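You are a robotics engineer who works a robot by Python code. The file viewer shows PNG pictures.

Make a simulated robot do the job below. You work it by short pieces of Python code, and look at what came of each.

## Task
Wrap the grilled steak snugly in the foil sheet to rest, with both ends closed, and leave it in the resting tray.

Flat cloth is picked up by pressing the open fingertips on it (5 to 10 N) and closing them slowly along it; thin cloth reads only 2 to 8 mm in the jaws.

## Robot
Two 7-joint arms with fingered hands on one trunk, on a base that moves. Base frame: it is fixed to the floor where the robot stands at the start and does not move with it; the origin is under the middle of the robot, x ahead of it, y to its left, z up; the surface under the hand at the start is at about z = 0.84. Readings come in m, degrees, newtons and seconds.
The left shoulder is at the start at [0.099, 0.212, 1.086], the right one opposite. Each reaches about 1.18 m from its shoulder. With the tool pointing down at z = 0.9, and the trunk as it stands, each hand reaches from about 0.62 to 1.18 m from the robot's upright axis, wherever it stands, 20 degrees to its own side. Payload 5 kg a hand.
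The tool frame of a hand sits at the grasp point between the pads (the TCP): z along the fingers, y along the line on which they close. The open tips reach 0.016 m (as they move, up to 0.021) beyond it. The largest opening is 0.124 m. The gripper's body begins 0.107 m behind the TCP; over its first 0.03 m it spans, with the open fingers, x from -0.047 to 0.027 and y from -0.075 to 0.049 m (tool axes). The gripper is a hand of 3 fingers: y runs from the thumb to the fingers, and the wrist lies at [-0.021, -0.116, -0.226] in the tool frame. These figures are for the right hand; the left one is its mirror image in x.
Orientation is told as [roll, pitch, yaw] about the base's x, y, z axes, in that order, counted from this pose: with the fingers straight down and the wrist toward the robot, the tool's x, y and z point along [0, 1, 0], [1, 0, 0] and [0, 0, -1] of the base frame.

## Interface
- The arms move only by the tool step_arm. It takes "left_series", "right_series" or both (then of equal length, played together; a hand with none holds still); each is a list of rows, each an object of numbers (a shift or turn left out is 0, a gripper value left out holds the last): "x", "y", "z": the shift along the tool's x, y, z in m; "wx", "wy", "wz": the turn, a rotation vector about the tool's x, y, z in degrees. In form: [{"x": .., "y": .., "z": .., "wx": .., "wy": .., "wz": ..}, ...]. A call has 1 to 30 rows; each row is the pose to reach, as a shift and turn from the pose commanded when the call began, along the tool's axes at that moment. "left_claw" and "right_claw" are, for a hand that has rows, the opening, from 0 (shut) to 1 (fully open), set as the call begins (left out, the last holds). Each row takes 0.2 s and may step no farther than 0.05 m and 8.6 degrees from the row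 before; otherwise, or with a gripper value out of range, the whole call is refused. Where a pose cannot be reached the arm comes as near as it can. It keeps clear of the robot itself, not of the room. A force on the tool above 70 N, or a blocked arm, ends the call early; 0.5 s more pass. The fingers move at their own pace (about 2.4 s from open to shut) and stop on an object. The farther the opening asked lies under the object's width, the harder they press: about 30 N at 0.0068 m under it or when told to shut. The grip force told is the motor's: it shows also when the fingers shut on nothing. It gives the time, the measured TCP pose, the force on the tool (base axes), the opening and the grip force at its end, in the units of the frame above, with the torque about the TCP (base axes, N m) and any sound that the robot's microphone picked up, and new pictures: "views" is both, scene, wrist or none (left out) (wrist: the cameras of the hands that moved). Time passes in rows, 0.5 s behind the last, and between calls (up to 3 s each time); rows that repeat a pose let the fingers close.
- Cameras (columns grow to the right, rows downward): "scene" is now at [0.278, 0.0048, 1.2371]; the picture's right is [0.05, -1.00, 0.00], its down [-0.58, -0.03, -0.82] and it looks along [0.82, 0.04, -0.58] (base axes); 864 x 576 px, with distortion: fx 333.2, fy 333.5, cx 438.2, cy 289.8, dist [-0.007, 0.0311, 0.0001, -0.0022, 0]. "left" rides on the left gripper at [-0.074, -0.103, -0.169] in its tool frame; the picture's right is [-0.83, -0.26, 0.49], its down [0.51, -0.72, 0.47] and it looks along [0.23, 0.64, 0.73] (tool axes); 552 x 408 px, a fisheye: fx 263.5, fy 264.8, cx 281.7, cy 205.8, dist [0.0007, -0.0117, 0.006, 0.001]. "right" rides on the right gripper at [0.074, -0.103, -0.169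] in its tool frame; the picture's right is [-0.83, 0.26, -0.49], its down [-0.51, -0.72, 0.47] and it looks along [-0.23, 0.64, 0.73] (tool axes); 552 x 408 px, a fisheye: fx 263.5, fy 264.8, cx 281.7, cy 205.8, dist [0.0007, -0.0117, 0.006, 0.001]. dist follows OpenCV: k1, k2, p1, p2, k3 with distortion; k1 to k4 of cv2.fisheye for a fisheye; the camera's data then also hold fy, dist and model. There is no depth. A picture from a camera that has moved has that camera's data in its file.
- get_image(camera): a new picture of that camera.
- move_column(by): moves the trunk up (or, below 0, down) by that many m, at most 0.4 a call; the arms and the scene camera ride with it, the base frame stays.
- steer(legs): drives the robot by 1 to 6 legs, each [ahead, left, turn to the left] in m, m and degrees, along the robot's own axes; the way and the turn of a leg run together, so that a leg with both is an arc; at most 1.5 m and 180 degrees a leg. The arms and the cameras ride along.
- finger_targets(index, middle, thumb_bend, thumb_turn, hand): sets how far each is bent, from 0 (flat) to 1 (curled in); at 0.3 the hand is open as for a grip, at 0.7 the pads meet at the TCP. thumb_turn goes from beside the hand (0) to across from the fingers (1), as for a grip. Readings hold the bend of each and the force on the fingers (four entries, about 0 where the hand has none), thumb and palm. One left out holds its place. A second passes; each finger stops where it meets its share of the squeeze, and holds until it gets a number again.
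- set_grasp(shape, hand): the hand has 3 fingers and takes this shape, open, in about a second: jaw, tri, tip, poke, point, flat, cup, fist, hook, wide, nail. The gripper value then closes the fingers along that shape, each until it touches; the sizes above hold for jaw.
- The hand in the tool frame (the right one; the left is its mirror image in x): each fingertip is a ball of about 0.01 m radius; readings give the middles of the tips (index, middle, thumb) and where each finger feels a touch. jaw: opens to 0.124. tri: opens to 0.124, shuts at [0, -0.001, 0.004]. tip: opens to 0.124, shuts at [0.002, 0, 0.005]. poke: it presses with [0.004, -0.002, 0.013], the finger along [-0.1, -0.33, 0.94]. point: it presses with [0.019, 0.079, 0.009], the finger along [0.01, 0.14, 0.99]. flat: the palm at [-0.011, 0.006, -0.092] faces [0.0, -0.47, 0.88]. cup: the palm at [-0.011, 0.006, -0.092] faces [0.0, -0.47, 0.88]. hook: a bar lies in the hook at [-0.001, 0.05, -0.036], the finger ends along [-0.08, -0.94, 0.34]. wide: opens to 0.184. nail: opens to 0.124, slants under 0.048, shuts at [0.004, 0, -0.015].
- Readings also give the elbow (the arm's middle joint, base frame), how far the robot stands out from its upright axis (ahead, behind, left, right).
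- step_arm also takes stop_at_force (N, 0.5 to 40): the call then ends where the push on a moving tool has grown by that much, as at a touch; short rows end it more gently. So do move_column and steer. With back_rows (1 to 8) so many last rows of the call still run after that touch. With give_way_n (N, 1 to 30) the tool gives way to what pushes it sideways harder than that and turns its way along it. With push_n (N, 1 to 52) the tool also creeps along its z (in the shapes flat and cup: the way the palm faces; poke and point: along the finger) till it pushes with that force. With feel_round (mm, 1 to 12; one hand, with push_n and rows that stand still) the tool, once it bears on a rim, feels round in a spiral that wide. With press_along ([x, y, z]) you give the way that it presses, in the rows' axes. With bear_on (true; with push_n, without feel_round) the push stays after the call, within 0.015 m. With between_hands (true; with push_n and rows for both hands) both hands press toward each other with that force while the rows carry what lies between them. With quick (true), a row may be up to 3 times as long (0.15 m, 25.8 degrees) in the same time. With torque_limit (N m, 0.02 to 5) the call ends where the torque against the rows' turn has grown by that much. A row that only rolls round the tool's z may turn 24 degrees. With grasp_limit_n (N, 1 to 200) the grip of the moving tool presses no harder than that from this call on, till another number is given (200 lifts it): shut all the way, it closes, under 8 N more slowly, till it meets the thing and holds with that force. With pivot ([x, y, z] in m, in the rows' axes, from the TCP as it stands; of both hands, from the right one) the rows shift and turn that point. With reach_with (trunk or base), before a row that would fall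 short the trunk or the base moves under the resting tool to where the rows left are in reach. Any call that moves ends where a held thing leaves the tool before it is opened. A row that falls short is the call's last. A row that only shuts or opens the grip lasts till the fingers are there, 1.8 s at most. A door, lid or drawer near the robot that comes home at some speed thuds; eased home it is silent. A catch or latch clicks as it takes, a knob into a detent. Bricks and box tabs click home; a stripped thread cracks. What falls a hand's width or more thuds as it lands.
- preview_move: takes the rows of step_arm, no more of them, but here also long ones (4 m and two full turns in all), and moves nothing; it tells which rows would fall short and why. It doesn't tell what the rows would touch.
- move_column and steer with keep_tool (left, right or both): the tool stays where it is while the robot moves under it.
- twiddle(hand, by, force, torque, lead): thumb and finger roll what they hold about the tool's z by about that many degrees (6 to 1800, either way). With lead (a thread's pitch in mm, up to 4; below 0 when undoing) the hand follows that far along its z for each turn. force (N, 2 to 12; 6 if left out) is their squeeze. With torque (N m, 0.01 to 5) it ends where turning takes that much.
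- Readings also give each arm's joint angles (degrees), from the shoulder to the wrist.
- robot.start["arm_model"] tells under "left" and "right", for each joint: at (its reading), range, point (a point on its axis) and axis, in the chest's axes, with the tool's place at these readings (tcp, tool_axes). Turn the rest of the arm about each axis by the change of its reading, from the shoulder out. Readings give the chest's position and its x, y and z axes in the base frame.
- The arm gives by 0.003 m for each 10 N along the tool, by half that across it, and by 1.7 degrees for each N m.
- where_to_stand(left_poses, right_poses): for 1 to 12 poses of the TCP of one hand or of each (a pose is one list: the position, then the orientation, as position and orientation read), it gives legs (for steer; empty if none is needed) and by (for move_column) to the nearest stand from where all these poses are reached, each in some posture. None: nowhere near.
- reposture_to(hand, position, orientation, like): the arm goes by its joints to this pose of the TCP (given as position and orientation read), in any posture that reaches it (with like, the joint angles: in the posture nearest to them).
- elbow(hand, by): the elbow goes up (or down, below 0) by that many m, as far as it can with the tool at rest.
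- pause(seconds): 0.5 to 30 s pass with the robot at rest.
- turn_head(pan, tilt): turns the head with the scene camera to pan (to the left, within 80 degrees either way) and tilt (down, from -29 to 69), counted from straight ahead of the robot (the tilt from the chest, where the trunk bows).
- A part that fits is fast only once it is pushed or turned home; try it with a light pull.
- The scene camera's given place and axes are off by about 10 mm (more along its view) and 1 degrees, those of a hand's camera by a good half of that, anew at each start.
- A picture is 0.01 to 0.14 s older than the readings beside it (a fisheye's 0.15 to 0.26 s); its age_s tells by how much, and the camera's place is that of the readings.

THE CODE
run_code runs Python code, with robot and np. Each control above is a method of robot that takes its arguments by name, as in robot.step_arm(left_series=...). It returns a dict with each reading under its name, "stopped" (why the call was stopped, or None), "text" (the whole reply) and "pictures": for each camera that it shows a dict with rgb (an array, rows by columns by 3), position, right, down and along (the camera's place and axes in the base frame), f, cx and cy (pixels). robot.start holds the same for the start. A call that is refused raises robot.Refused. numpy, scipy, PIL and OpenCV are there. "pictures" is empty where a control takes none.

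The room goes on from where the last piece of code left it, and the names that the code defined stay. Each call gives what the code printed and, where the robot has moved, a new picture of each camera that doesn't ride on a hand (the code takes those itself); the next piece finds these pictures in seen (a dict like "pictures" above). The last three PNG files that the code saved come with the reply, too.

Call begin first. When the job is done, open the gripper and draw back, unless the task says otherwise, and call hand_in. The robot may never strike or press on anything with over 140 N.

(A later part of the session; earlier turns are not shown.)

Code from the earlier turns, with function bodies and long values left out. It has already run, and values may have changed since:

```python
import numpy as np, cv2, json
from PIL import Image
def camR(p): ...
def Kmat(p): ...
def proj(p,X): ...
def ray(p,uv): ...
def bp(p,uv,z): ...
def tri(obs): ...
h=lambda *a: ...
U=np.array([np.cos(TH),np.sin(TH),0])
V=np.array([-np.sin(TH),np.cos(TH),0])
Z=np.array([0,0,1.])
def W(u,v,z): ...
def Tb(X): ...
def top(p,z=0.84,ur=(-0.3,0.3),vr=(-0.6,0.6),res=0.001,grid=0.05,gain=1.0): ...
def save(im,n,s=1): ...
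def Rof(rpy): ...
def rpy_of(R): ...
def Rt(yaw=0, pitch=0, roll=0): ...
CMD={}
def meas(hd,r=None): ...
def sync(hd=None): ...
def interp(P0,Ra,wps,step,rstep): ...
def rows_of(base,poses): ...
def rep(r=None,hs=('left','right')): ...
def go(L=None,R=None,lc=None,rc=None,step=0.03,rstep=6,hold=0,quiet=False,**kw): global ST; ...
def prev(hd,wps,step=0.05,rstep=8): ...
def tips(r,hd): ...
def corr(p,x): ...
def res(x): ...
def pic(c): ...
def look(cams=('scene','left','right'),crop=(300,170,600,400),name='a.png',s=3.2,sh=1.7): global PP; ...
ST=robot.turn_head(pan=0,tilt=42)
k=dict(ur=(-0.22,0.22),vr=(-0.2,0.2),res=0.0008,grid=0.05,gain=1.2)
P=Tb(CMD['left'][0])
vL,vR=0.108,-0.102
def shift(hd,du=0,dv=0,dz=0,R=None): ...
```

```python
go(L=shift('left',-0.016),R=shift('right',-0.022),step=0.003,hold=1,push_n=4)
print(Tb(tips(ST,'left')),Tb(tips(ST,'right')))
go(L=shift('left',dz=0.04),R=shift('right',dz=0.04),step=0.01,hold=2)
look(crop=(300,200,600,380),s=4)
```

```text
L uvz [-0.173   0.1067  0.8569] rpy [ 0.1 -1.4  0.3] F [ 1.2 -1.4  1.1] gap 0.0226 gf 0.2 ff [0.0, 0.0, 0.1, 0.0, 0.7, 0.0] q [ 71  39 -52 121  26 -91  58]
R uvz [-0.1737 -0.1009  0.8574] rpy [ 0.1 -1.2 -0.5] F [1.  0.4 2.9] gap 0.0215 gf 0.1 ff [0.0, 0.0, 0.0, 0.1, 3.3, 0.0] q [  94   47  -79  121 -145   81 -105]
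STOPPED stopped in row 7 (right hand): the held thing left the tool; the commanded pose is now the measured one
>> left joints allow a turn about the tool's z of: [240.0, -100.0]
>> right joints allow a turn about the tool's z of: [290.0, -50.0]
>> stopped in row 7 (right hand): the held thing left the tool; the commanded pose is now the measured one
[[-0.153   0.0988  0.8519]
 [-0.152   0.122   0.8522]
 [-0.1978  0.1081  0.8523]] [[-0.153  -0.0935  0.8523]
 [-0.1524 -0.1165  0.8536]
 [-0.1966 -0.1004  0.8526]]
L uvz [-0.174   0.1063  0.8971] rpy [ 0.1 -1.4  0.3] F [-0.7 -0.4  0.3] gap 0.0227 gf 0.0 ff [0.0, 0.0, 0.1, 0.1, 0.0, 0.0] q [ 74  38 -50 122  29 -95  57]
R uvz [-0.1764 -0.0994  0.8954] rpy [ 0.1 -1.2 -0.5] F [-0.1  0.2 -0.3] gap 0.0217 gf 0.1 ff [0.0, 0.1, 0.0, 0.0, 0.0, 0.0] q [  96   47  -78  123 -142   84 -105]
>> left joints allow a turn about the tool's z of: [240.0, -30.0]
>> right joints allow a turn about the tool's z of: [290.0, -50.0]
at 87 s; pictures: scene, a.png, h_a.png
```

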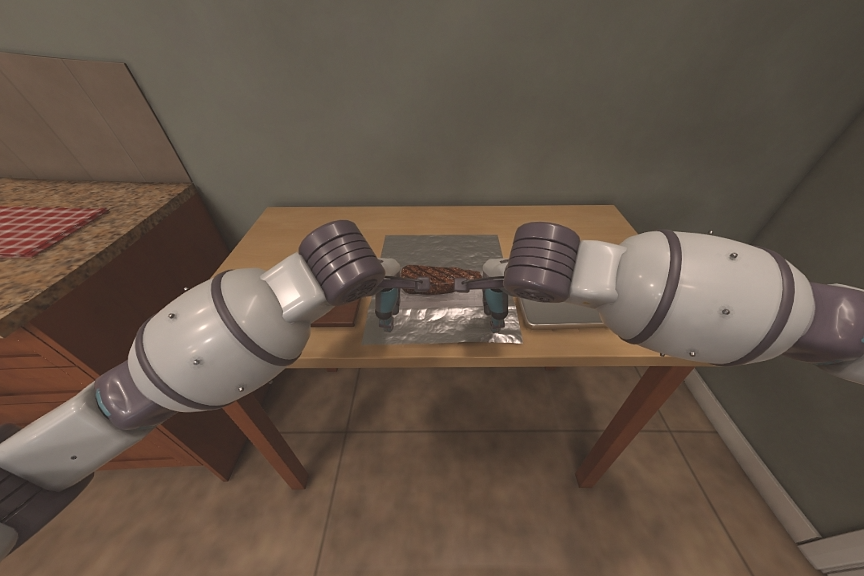

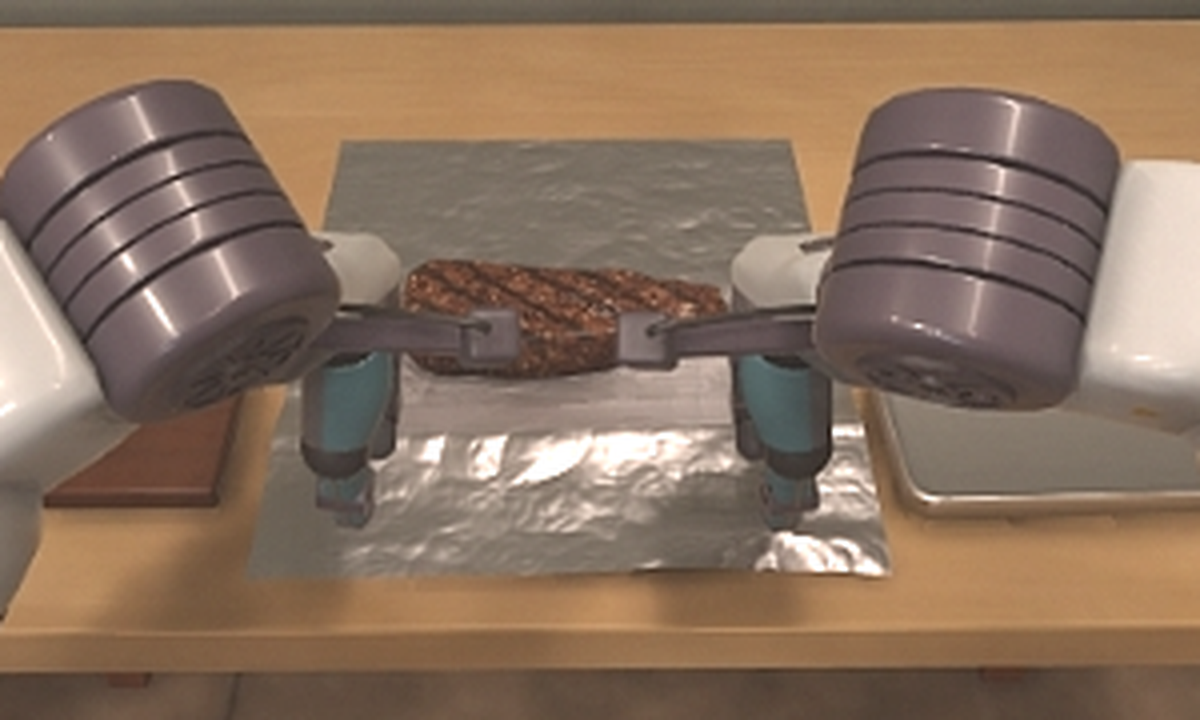

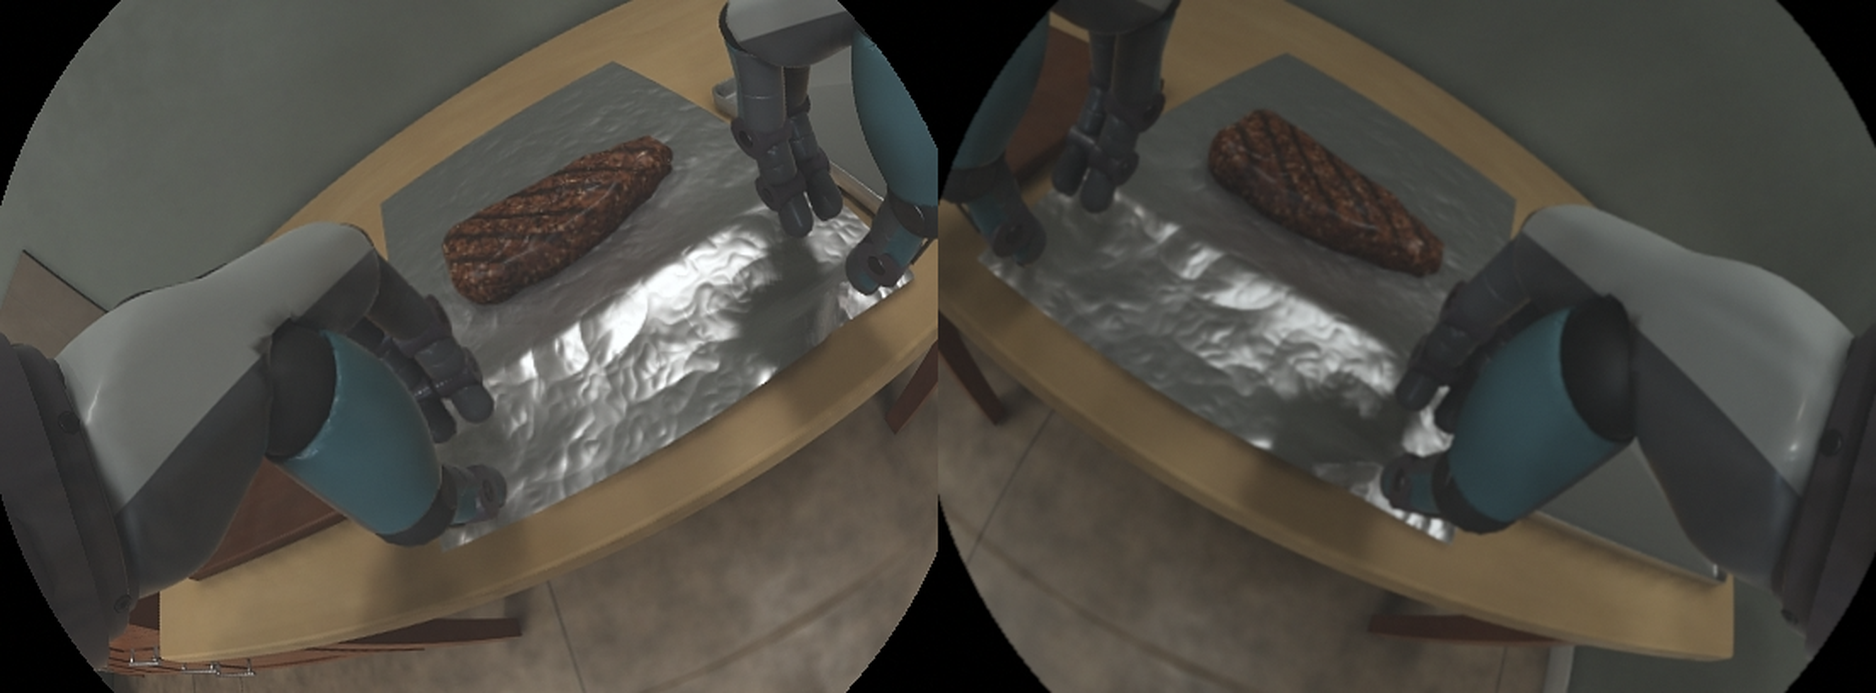

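```python
go(L=(W(-0.172,vL,0.875),Rt(0,2)),R=(W(-0.172,vR,0.875),Rt(0,2)),lc=0.38,rc=0.38,step=0.01,hold=3)
go(L=(W(-0.172,vL,0.859),Rt(0,2)),R=(W(-0.172,vR,0.859),Rt(0,2)),step=0.005,hold=1)
go(L=[],R=[],hold=10,push_n=7)
print(Tb(tips(ST,'left')),Tb(tips(ST,'right')))
```

```text
L uvz [-0.1728  0.1071  0.8748] rpy [ 0.   1.8 -0.2] F [ 0.2  0.6 -0.5] gap 0.0457 gf 0.0 ff [0.0, 0.0, 0.1, 0.0, 0.0, 0.0] q [ 73  38 -50 120  31 -94  56]
R uvz [-0.1738 -0.1016  0.8739] rpy [ 0.   1.6 -0. ] F [-0.3 -0.7  0. ] gap 0.0466 gf 0.0 ff [0.0, 0.1, 0.0, 0.1, 0.0, 0.0] q [  96   47  -78  120 -140   82 -107]
>> left joints allow a turn about the tool's z of: [230.0, -30.0]
>> right joints allow a turn about the tool's z of: [290.0, -50.0]
L uvz [-0.1732  0.1078  0.8597] rpy [ 0.   1.8 -0.2] F [ 0.5 -0.6  0.2] gap 0.0457 gf 0.1 ff [0.1, 0.0, 0.1, 0.1, 0.0, 0.0] q [ 72  38 -51 119  30 -92  56]
R uvz [-0.1745 -0.1023  0.8568] rpy [ 0.   1.6 -0. ] F [ 0.7 -0.3 -0.3] gap 0.0466 gf 0.1 ff [0.0, 0.0, 0.0, 0.1, 0.0, 0.1] q [  94   46  -79  120 -141   81 -107]
>> left joints allow a turn about the tool's z of: [230.0, -100.0]
>> right joints allow a turn about the tool's z of: [290.0, -50.0]
L uvz [-0.1729  0.1074  0.8555] rpy [-0.3  1.2 -0.2] F [ 1.6 -0.4  6.8] gap 0.0468 gf 0.0 ff [3.8, 0.1, 0.0, 0.0, 0.1, 0.0] q [ 72  38 -51 119  29 -92  56]
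R uvz [-0.1752 -0.1021  0.8561] rpy [ 0.2  0.9 -0. ] F [-1.2 -1.4  7.5] gap 0.0477 gf 0.0 ff [6.5, 0.1, 0.0, 0.0, 0.0, 0.0] q [  94   47  -79  120 -142   81 -106]
>> left joints allow a turn about the tool's z of: [230.0, -100.0]
>> right joints allow a turn about the tool's z of: [290.0, -50.0]
[[-0.14    0.0985  0.8504]
 [-0.1397  0.1223  0.8493]
 [-0.2071  0.1077  0.8527]] [[-0.1421 -0.093   0.8511]
 [-0.1419 -0.1175  0.8504]
 [-0.2093 -0.103   0.854 ]]
at 92 s; pictures: scene
```

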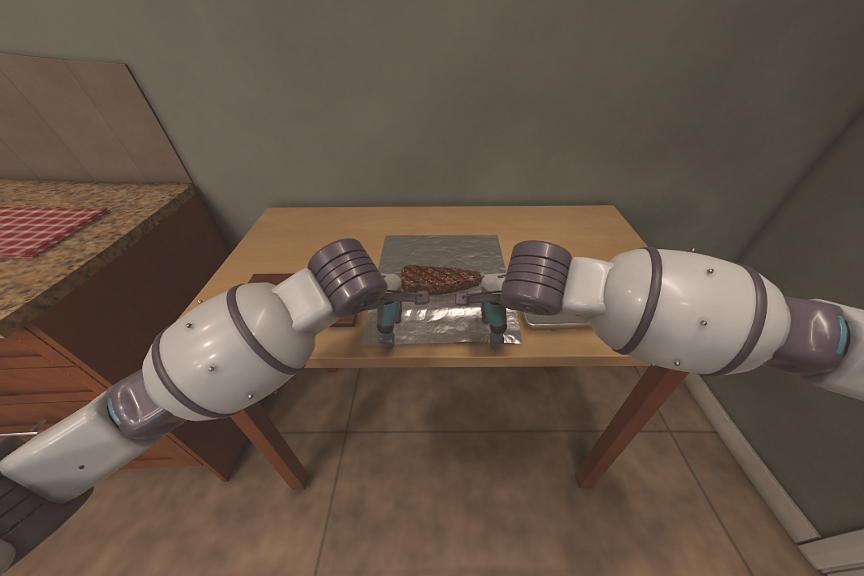

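```python
go(L=shift('left',R=Rt(0,0.6)),R=shift('right',R=Rt(0,0.3)),hold=10,push_n=8)
print(Tb(tips(ST,'left')),Tb(tips(ST,'right')))
```

```text
L uvz [-0.1734  0.107   0.855 ] rpy [0.  0.7 0.2] F [ 0.4 -1.8  6.4] gap 0.0471 gf 0.0 ff [4.4, 0.0, 0.0, 0.0, 0.0, 0.0] q [ 71  38 -51 120  28 -92  57]
R uvz [-0.1738 -0.1005  0.8567] rpy [0.2 0.6 0.1] F [-2.9  0.2  7.2] gap 0.0485 gf 0.1 ff [6.7, 0.1, 0.0, 0.0, 0.2, 0.1] q [  94   47  -79  120 -143   81 -106]
>> left joints allow a turn about the tool's z of: [230.0, -100.0]
>> right joints allow a turn about the tool's z of: [290.0, -50.0]
[[-0.1404  0.0991  0.8493]
 [-0.1402  0.1221  0.8492]
 [-0.2075  0.1071  0.8519]] [[-0.1407 -0.0914  0.8519]
 [-0.1404 -0.1159  0.8512]
 [-0.2078 -0.1015  0.8545]]
at 95 s; pictures: scene
```

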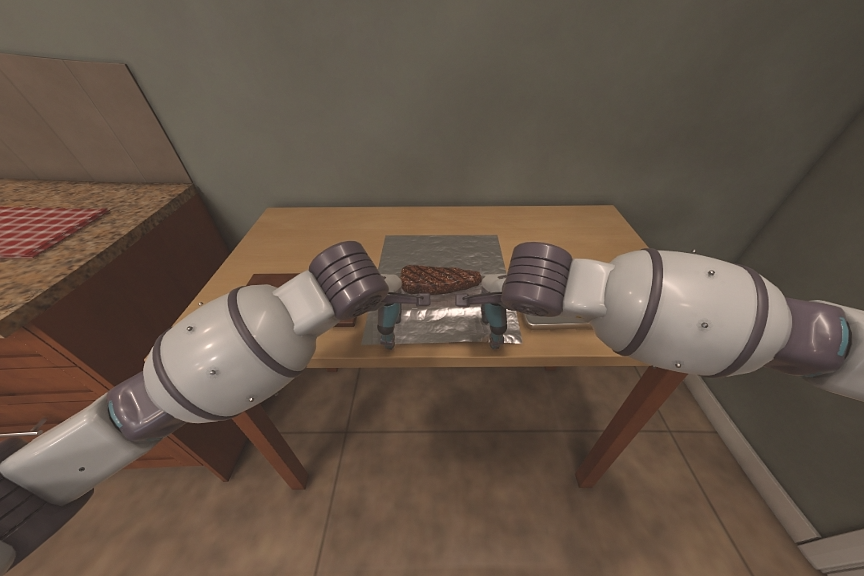

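```python
go(L=shift('left',R=Rt(0,0.0)),R=shift('right',R=Rt(0,-0.4)),hold=6,push_n=8)
go(L=shift('left',0.008),R=shift('right',0.008),lc=0.18,rc=0.18,step=0.003,hold=3,push_n=8)
print(Tb(tips(ST,'left')),Tb(tips(ST,'right')))
look(crop=(340,260,540,370),s=5)
```

```text
L uvz [-0.1735  0.1075  0.8561] rpy [-0.1  0.3  0.3] F [0.9 0.2 7.2] gap 0.0486 gf 0.0 ff [1.3, 0.3, 0.0, 0.0, 2.7, 0.1] q [ 71  38 -51 120  28 -92  57]
R uvz [-0.1733 -0.1012  0.855 ] rpy [-0.1 -0.1  0.1] F [-0.5  0.   7.9] gap 0.0402 gf 0.5 ff [3.7, 0.0, 0.0, 0.1, 4.4, 0.1] q [  94   47  -79  120 -144   81 -106]
>> left joints allow a turn about the tool's z of: [230.0, -100.0]
>> right joints allow a turn about the tool's z of: [290.0, -50.0]
L uvz [-0.1633  0.1071  0.8539] rpy [-0.2  0.1  0.3] F [ 2.8 -0.3  7.1] gap 0.0197 gf 3.9 ff [2.8, 0.0, 0.1, 0.0, 0.1, 0.0] q [ 72  38 -51 118  28 -91  56]
R uvz [-0.165  -0.1013  0.8562] rpy [-0.1 -0.6  0. ] F [1.9 0.8 8.2] gap 0.0219 gf 5.0 ff [7.8, 0.1, 0.0, 0.0, 0.0, 0.1] q [  94   46  -79  119 -144   80 -106]
>> left joints allow a turn about the tool's z of: [230.0, -100.0]
>> right joints allow a turn about the tool's z of: [290.0, -50.0]
[[-0.1461  0.0982  0.8493]
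 [-0.1474  0.123   0.8504]
 [-0.1761  0.1065  0.8527]] [[-0.1481 -0.0928  0.8531]
 [-0.1466 -0.1155  0.8532]
 [-0.1773 -0.1003  0.8554]]
at 99 s; pictures: scene, a.png, h_a.png
```

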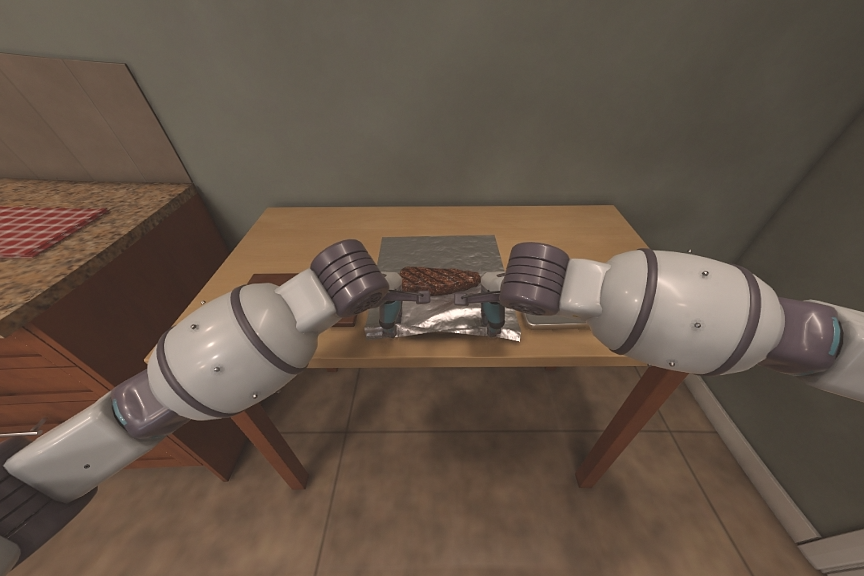

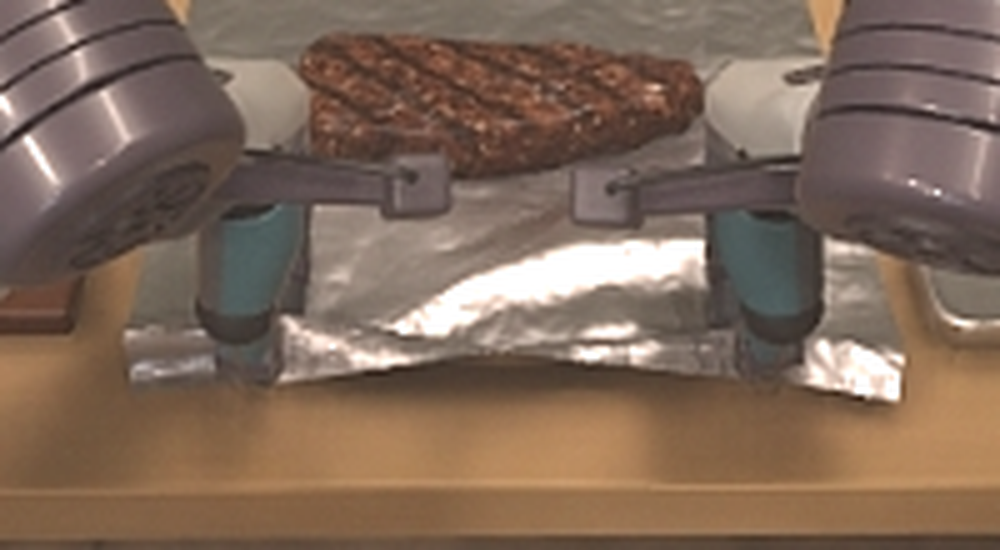

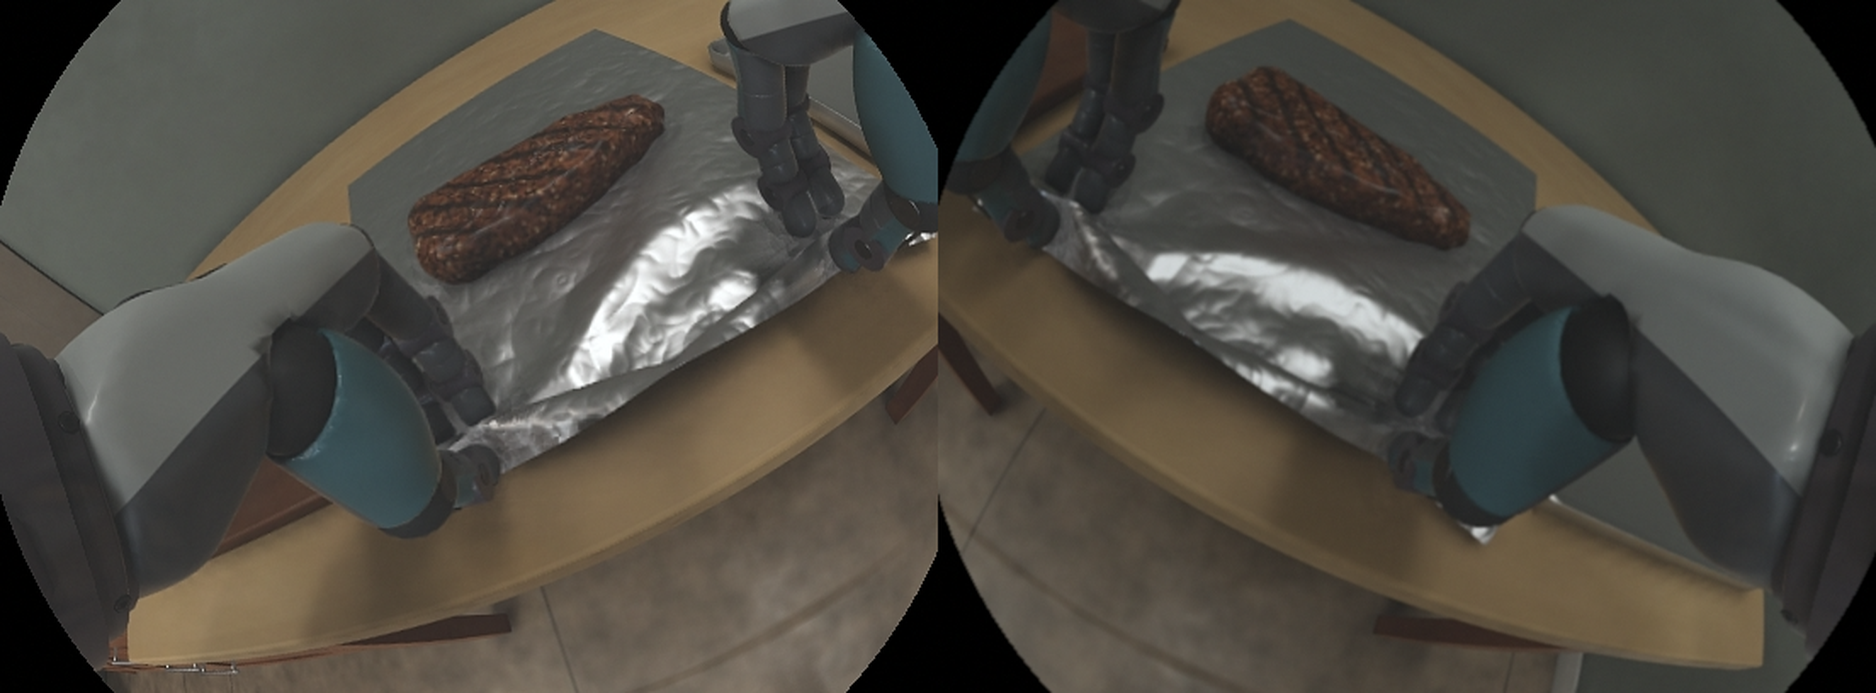

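```python
go(L=shift('left',0.003),R=shift('right',0.003),lc=0,rc=0,hold=5,push_n=5,grasp_limit_n=15)
print(Tb(tips(ST,'left')),Tb(tips(ST,'right')))
go(L=shift('left',0.004,0,0.03),R=shift('right',0.004,0,0.03),step=0.006,hold=2)
look(crop=(340,240,540,370),s=5)
```

```text
L uvz [-0.1627  0.1078  0.8553] rpy [-0.1  0.3  0.2] F [0.  0.8 6. ] gap 0.0067 gf 15.0 ff [2.5, 0.1, 0.0, 0.0, 0.1, 0.0] q [ 72  38 -51 118  28 -91  56]
R uvz [-0.1625 -0.1016  0.8552] rpy [-0.1 -0.3  0.1] F [-0.7 -0.9  7.7] gap 0.0077 gf 14.7 ff [4.0, 0.0, 0.1, 0.0, 0.0, 0.0] q [  94   46  -79  119 -144   80 -107]
>> left joints allow a turn about the tool's z of: [230.0, -100.0]
>> right joints allow a turn about the tool's z of: [290.0, -50.0]
[[-0.1516  0.0987  0.8507]
 [-0.1561  0.1234  0.8524]
 [-0.1703  0.107   0.8542]] [[-0.1528 -0.0924  0.8525]
 [-0.1532 -0.1167  0.8524]
 [-0.1697 -0.0997  0.8543]]
L uvz [-0.1581  0.1081  0.8812] rpy [0.1 0.6 0.2] F [-0.1 -0.7  0.4] gap 0.0031 gf 14.5 ff [0.0, 0.0, 0.0, 0.0, 0.0, 0.1] q [ 74  37 -50 118  30 -94  55]
R uvz [-0.1592 -0.102   0.8805] rpy [-0.3  0.   0.1] F [0.2 0.4 0. ] gap 0.005 gf 14.9 ff [0.0, 0.0, 0.0, 0.1, 0.0, 0.0] q [  96   46  -78  119 -141   82 -108]
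>> left joints allow a turn about the tool's z of: [230.0, -100.0]
>> right joints allow a turn about the tool's z of: [290.0, -50.0]
at 103 s; pictures: scene, a.png, h_a.png
```

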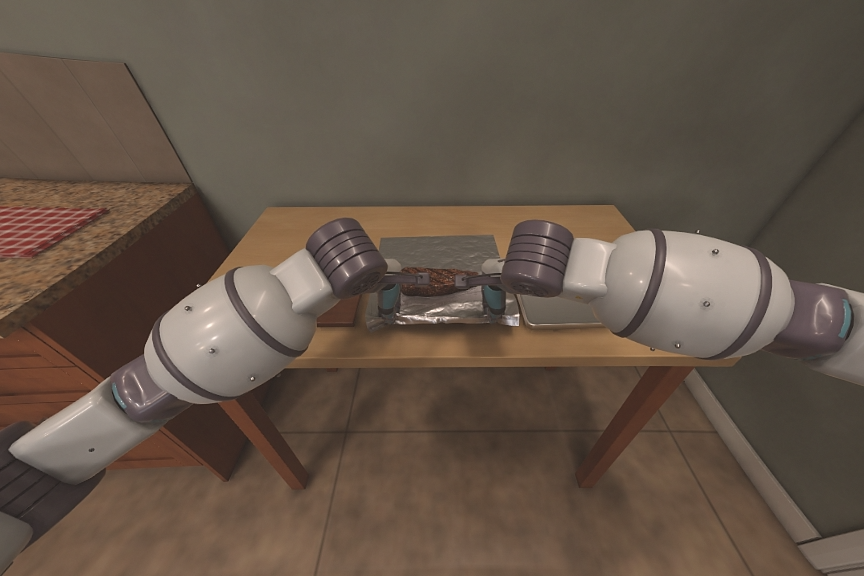

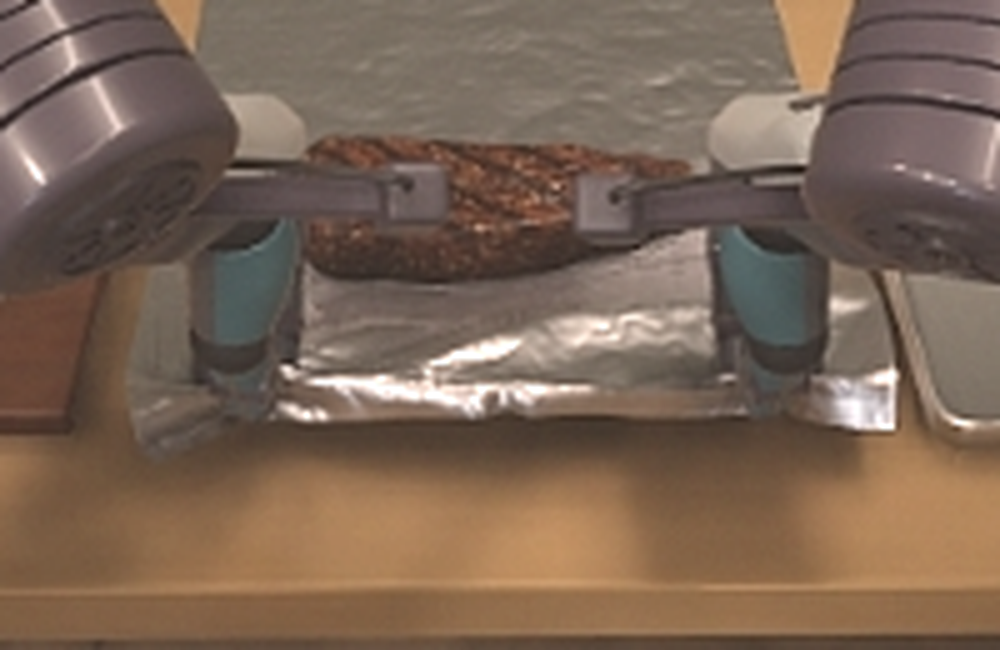

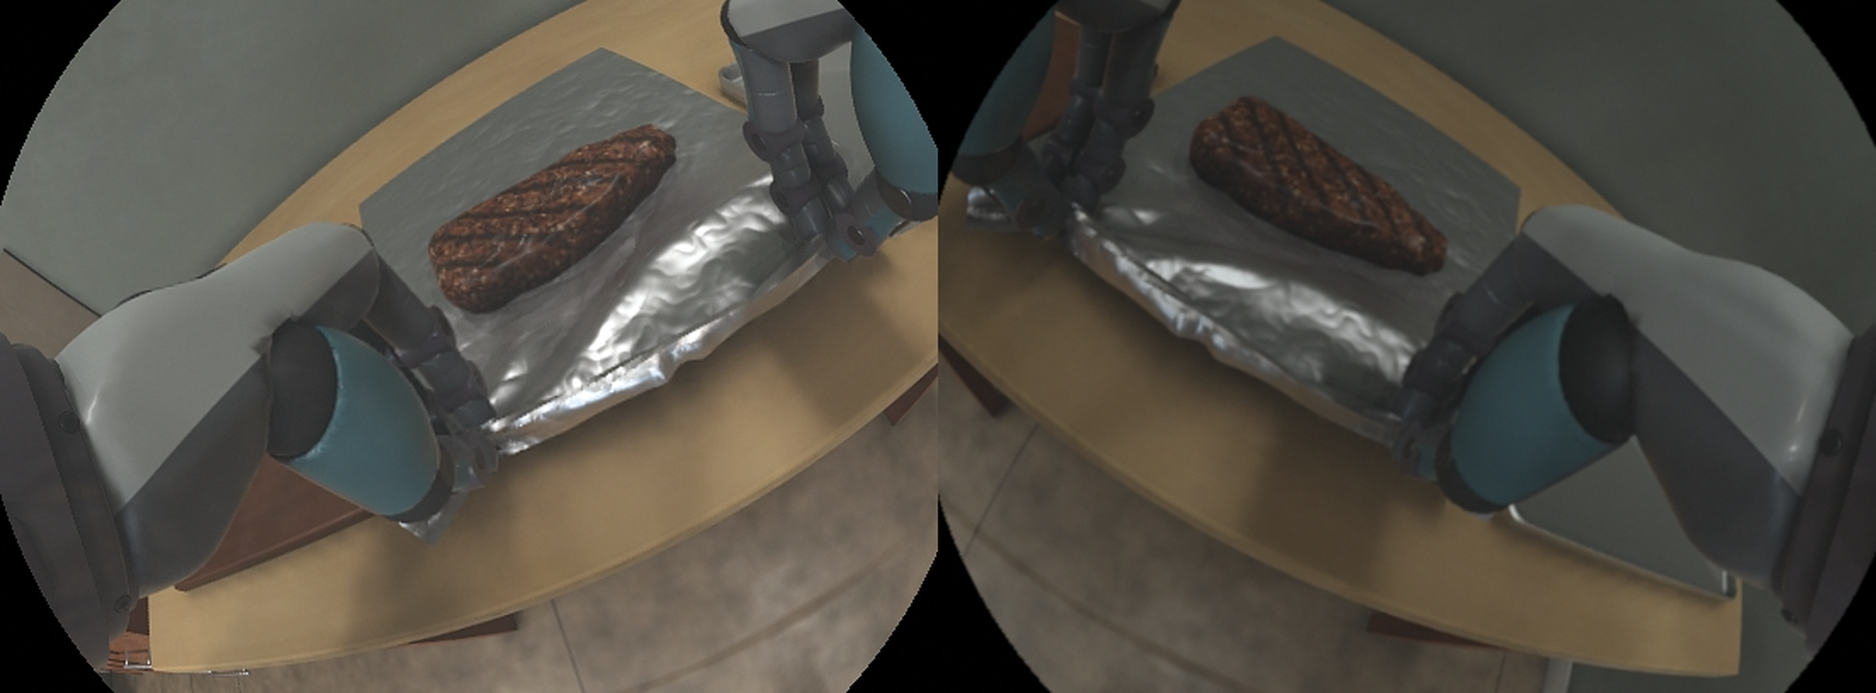

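```python
k=dict(ur=(-0.2,0.22),vr=(-0.2,0.2),res=0.0008,grid=0.05,gain=1.2)
save(np.hstack([top(PP[c],z=0.858,**k) for c in PP]),'t.png')
def arc(cu,cz,r,a0,a1,n,v,p0,p1,off=0.008):
    out=[]
    for t in np.linspace(0,1,n+1)[1:]:
        a=np.radians(a0+(a1-a0)*t);Rr=Rt(0,p0+(p1-p0)*t)
        P=W(cu-r*np.cos(a),v,cz+r*np.sin(a))-off*Rr[:,2]
        out.append((P,Rr))
    return out
aL=arc(-0.063,0.843,0.100,17,90,14,vL+0.002,0,15);aR=arc(-0.063,0.843,0.100,17,90,14,vR-0.001,0,15)
go(L=aL,R=aR,step=0.02,hold=2)
look(crop=(340,200,540,370),s=5)
```

```text
L uvz [-0.0589  0.109   0.9459] rpy [ 0.2 15.  -0.3] F [-0.1 -0.8  0.5] gap 0.0031 gf 15.0 ff [0.1, 0.1, 0.1, 0.0, 0.0, 0.0] q [  88   28  -47   94   45 -101   43]
R uvz [-0.06   -0.1027  0.9452] rpy [-0.1 15.2  0. ] F [ 0.7 -1.1 -0.2] gap 0.0049 gf 14.5 ff [0.1, 0.1, 0.0, 0.0, 0.0, 0.0] q [ 105   37  -73   95 -119   86 -125]
>> left joints allow a turn about the tool's z of: [140.0, -130.0]
>> right joints allow a turn about the tool's z of: [130.0, -40.0]
at 106 s; pictures: scene, t.png, a.png, h_a.png
```

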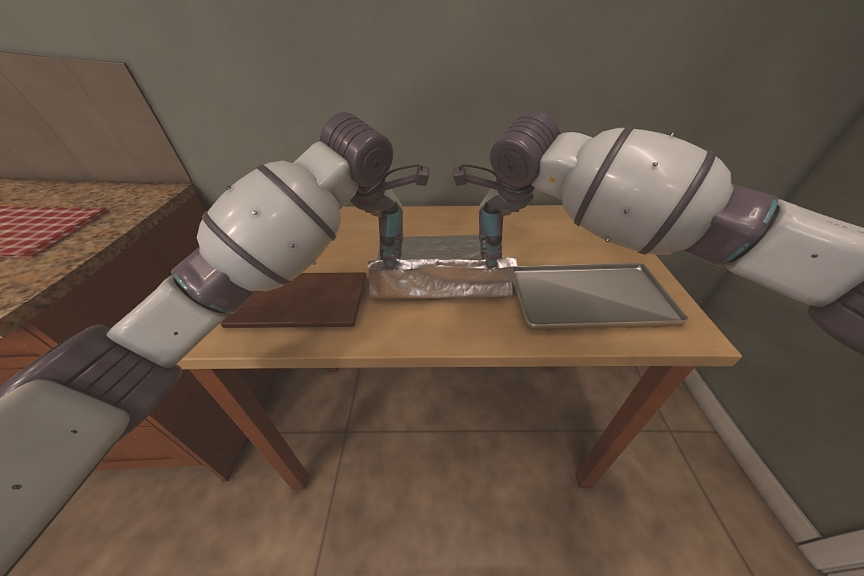

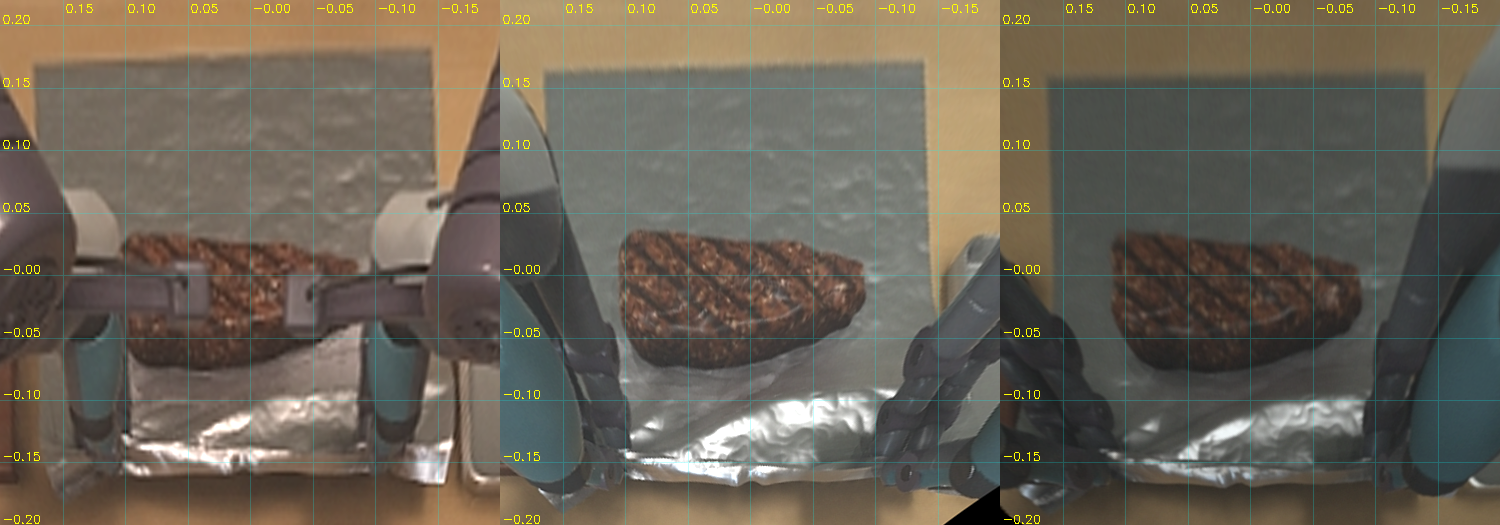

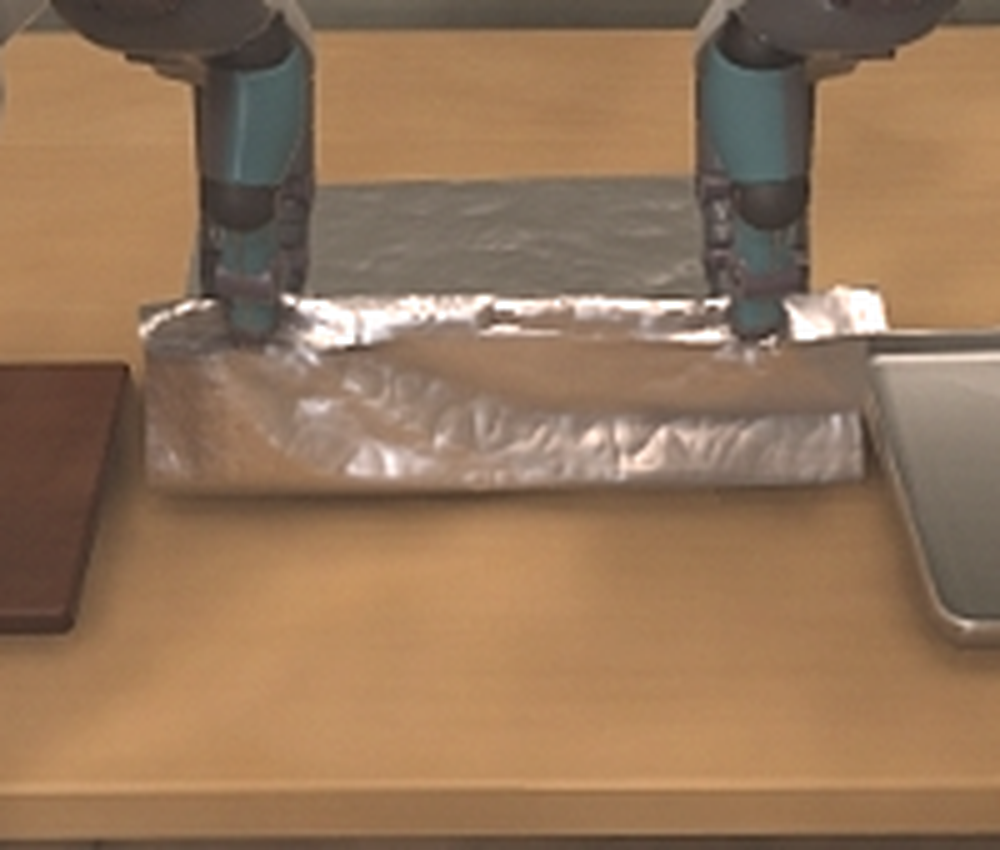

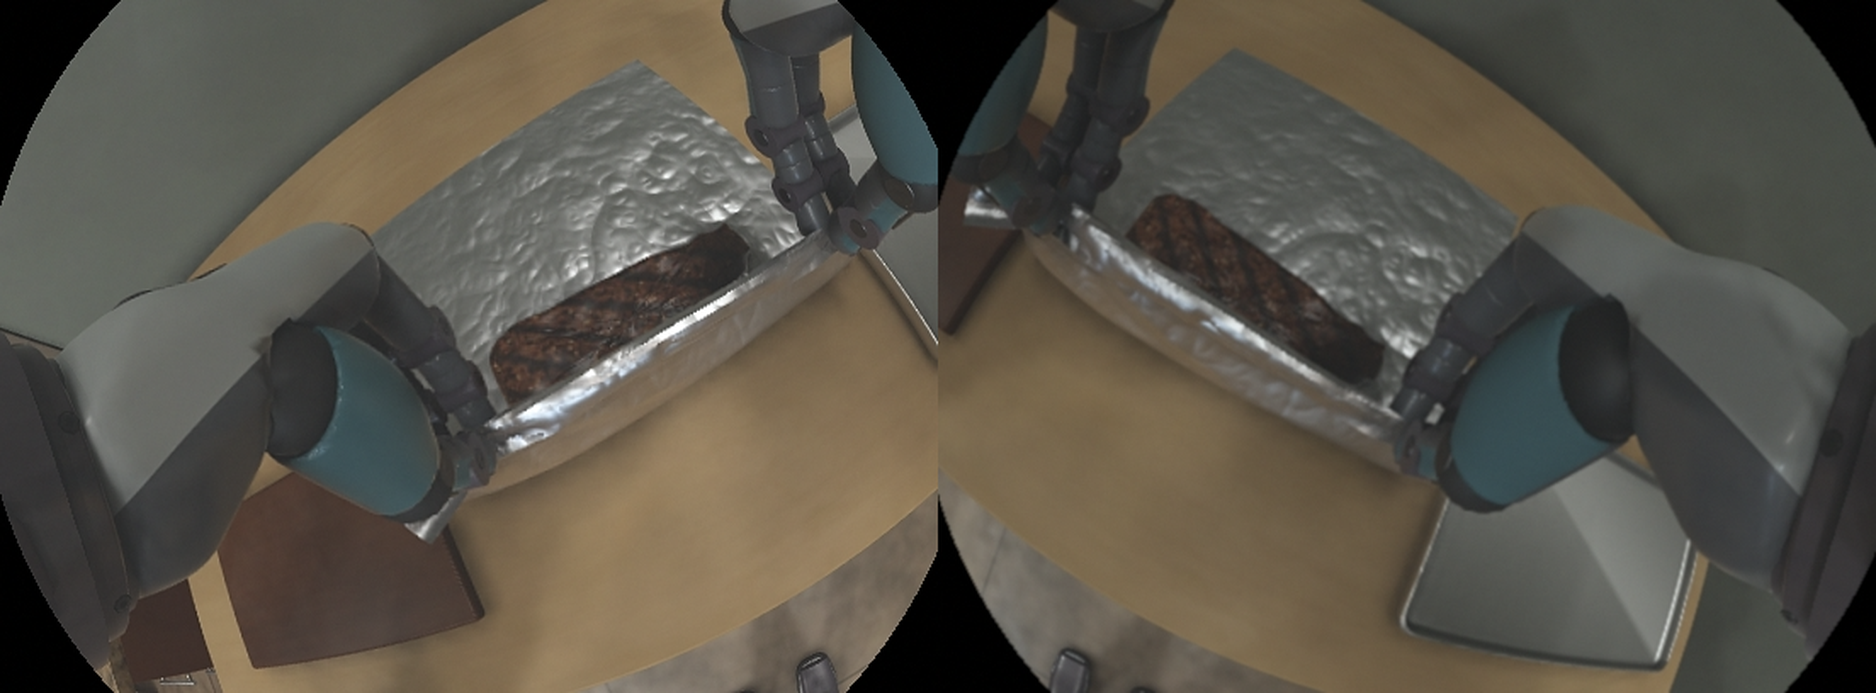

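```python
aL=arc(-0.058,0.872,0.076,90,165,12,vL+0.002,15,35);aR=arc(-0.054,0.872,0.078,90,165,12,vR-0.001,15,35)
prev('left',aL[-1]);prev('right',aR[-1])
go(L=aL,R=aR,step=0.02,hold=2)
look(crop=(340,200,540,330),s=5)
```

```text
every row is in reach
left fingertips at the last pose, as now bent (base frame): [[0.868, 0.173, 0.883], [0.857, 0.196, 0.888], [0.853, 0.177, 0.895]]
every row is in reach
right fingertips at the last pose, as now bent (base frame): [[0.928, -0.013, 0.884], [0.933, -0.036, 0.887], [0.92, -0.024, 0.896]]
L uvz [0.0214 0.1087 0.8926] rpy [ 0.6 35.1 -0. ] F [-1.1 -2.4  0.6] gap 0.0031 gf 14.9 ff [0.1, 0.0, 0.0, 0.1, 0.1, 0.0] q [  97   14  -50   54   51 -102   27]
R uvz [ 0.0266 -0.1039  0.8932] rpy [-0.2 35.1 -0.3] F [-0.2  1.3 -0.5] gap 0.0046 gf 14.4 ff [0.0, 0.0, 0.0, 0.0, 0.0, 0.1] q [ 107   19  -74   53 -107   91 -148]
>> left joints allow a turn about the tool's z of: [60.0, -60.0]
>> right joints allow a turn about the tool's z of: [60.0, -20.0]
at 110 s; pictures: scene, a.png, h_a.png
```

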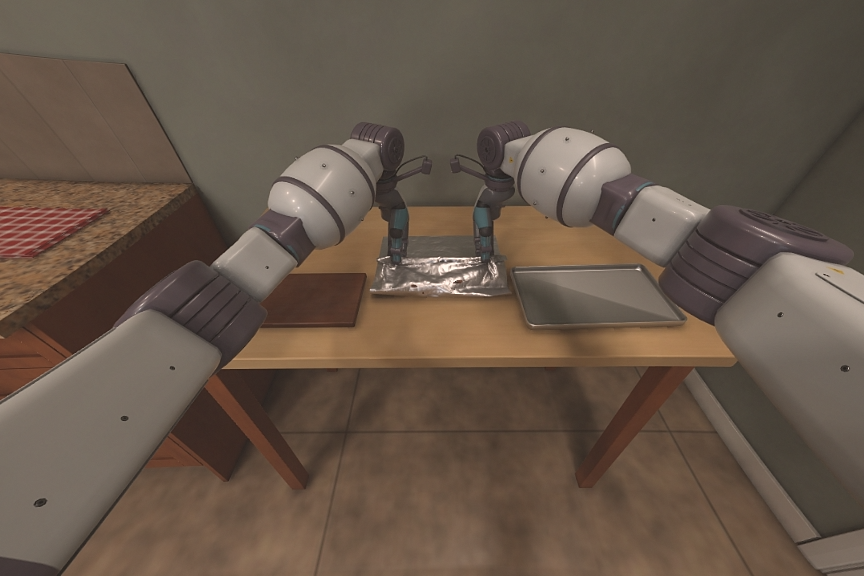

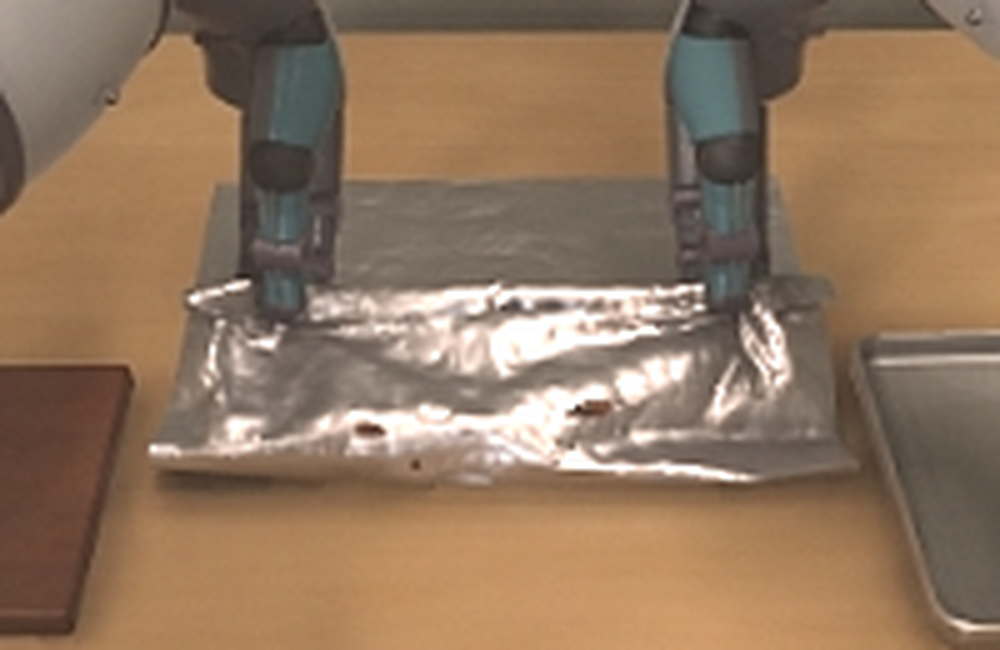

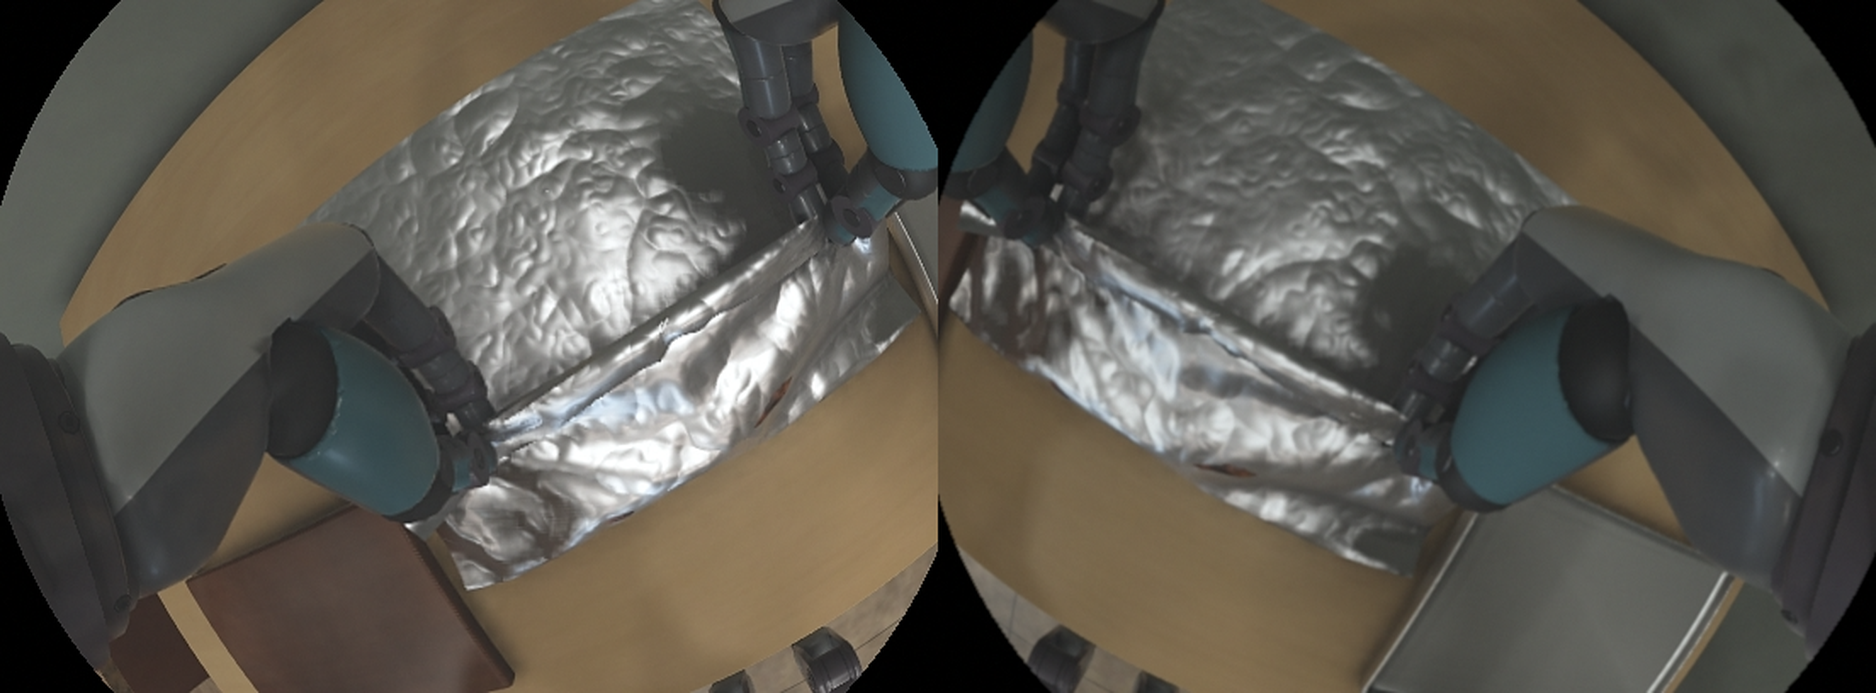

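```python
def crop(c,x0,y0,x1,y1,s=5,g=1.2):
    im=np.clip(PP[c]['rgb'][y0:y1,x0:x1]*g,0,255).astype(np.uint8)
    return np.array(Image.fromarray(im).resize((int((x1-x0)*s),int((y1-y0)*s)),Image.BICUBIC))
save(np.vstack([crop('left',260,130,552,360,4),crop('right',0,130,292,360,4)]),'a.png')
```

```text
at 110 s; pictures: a.png
```

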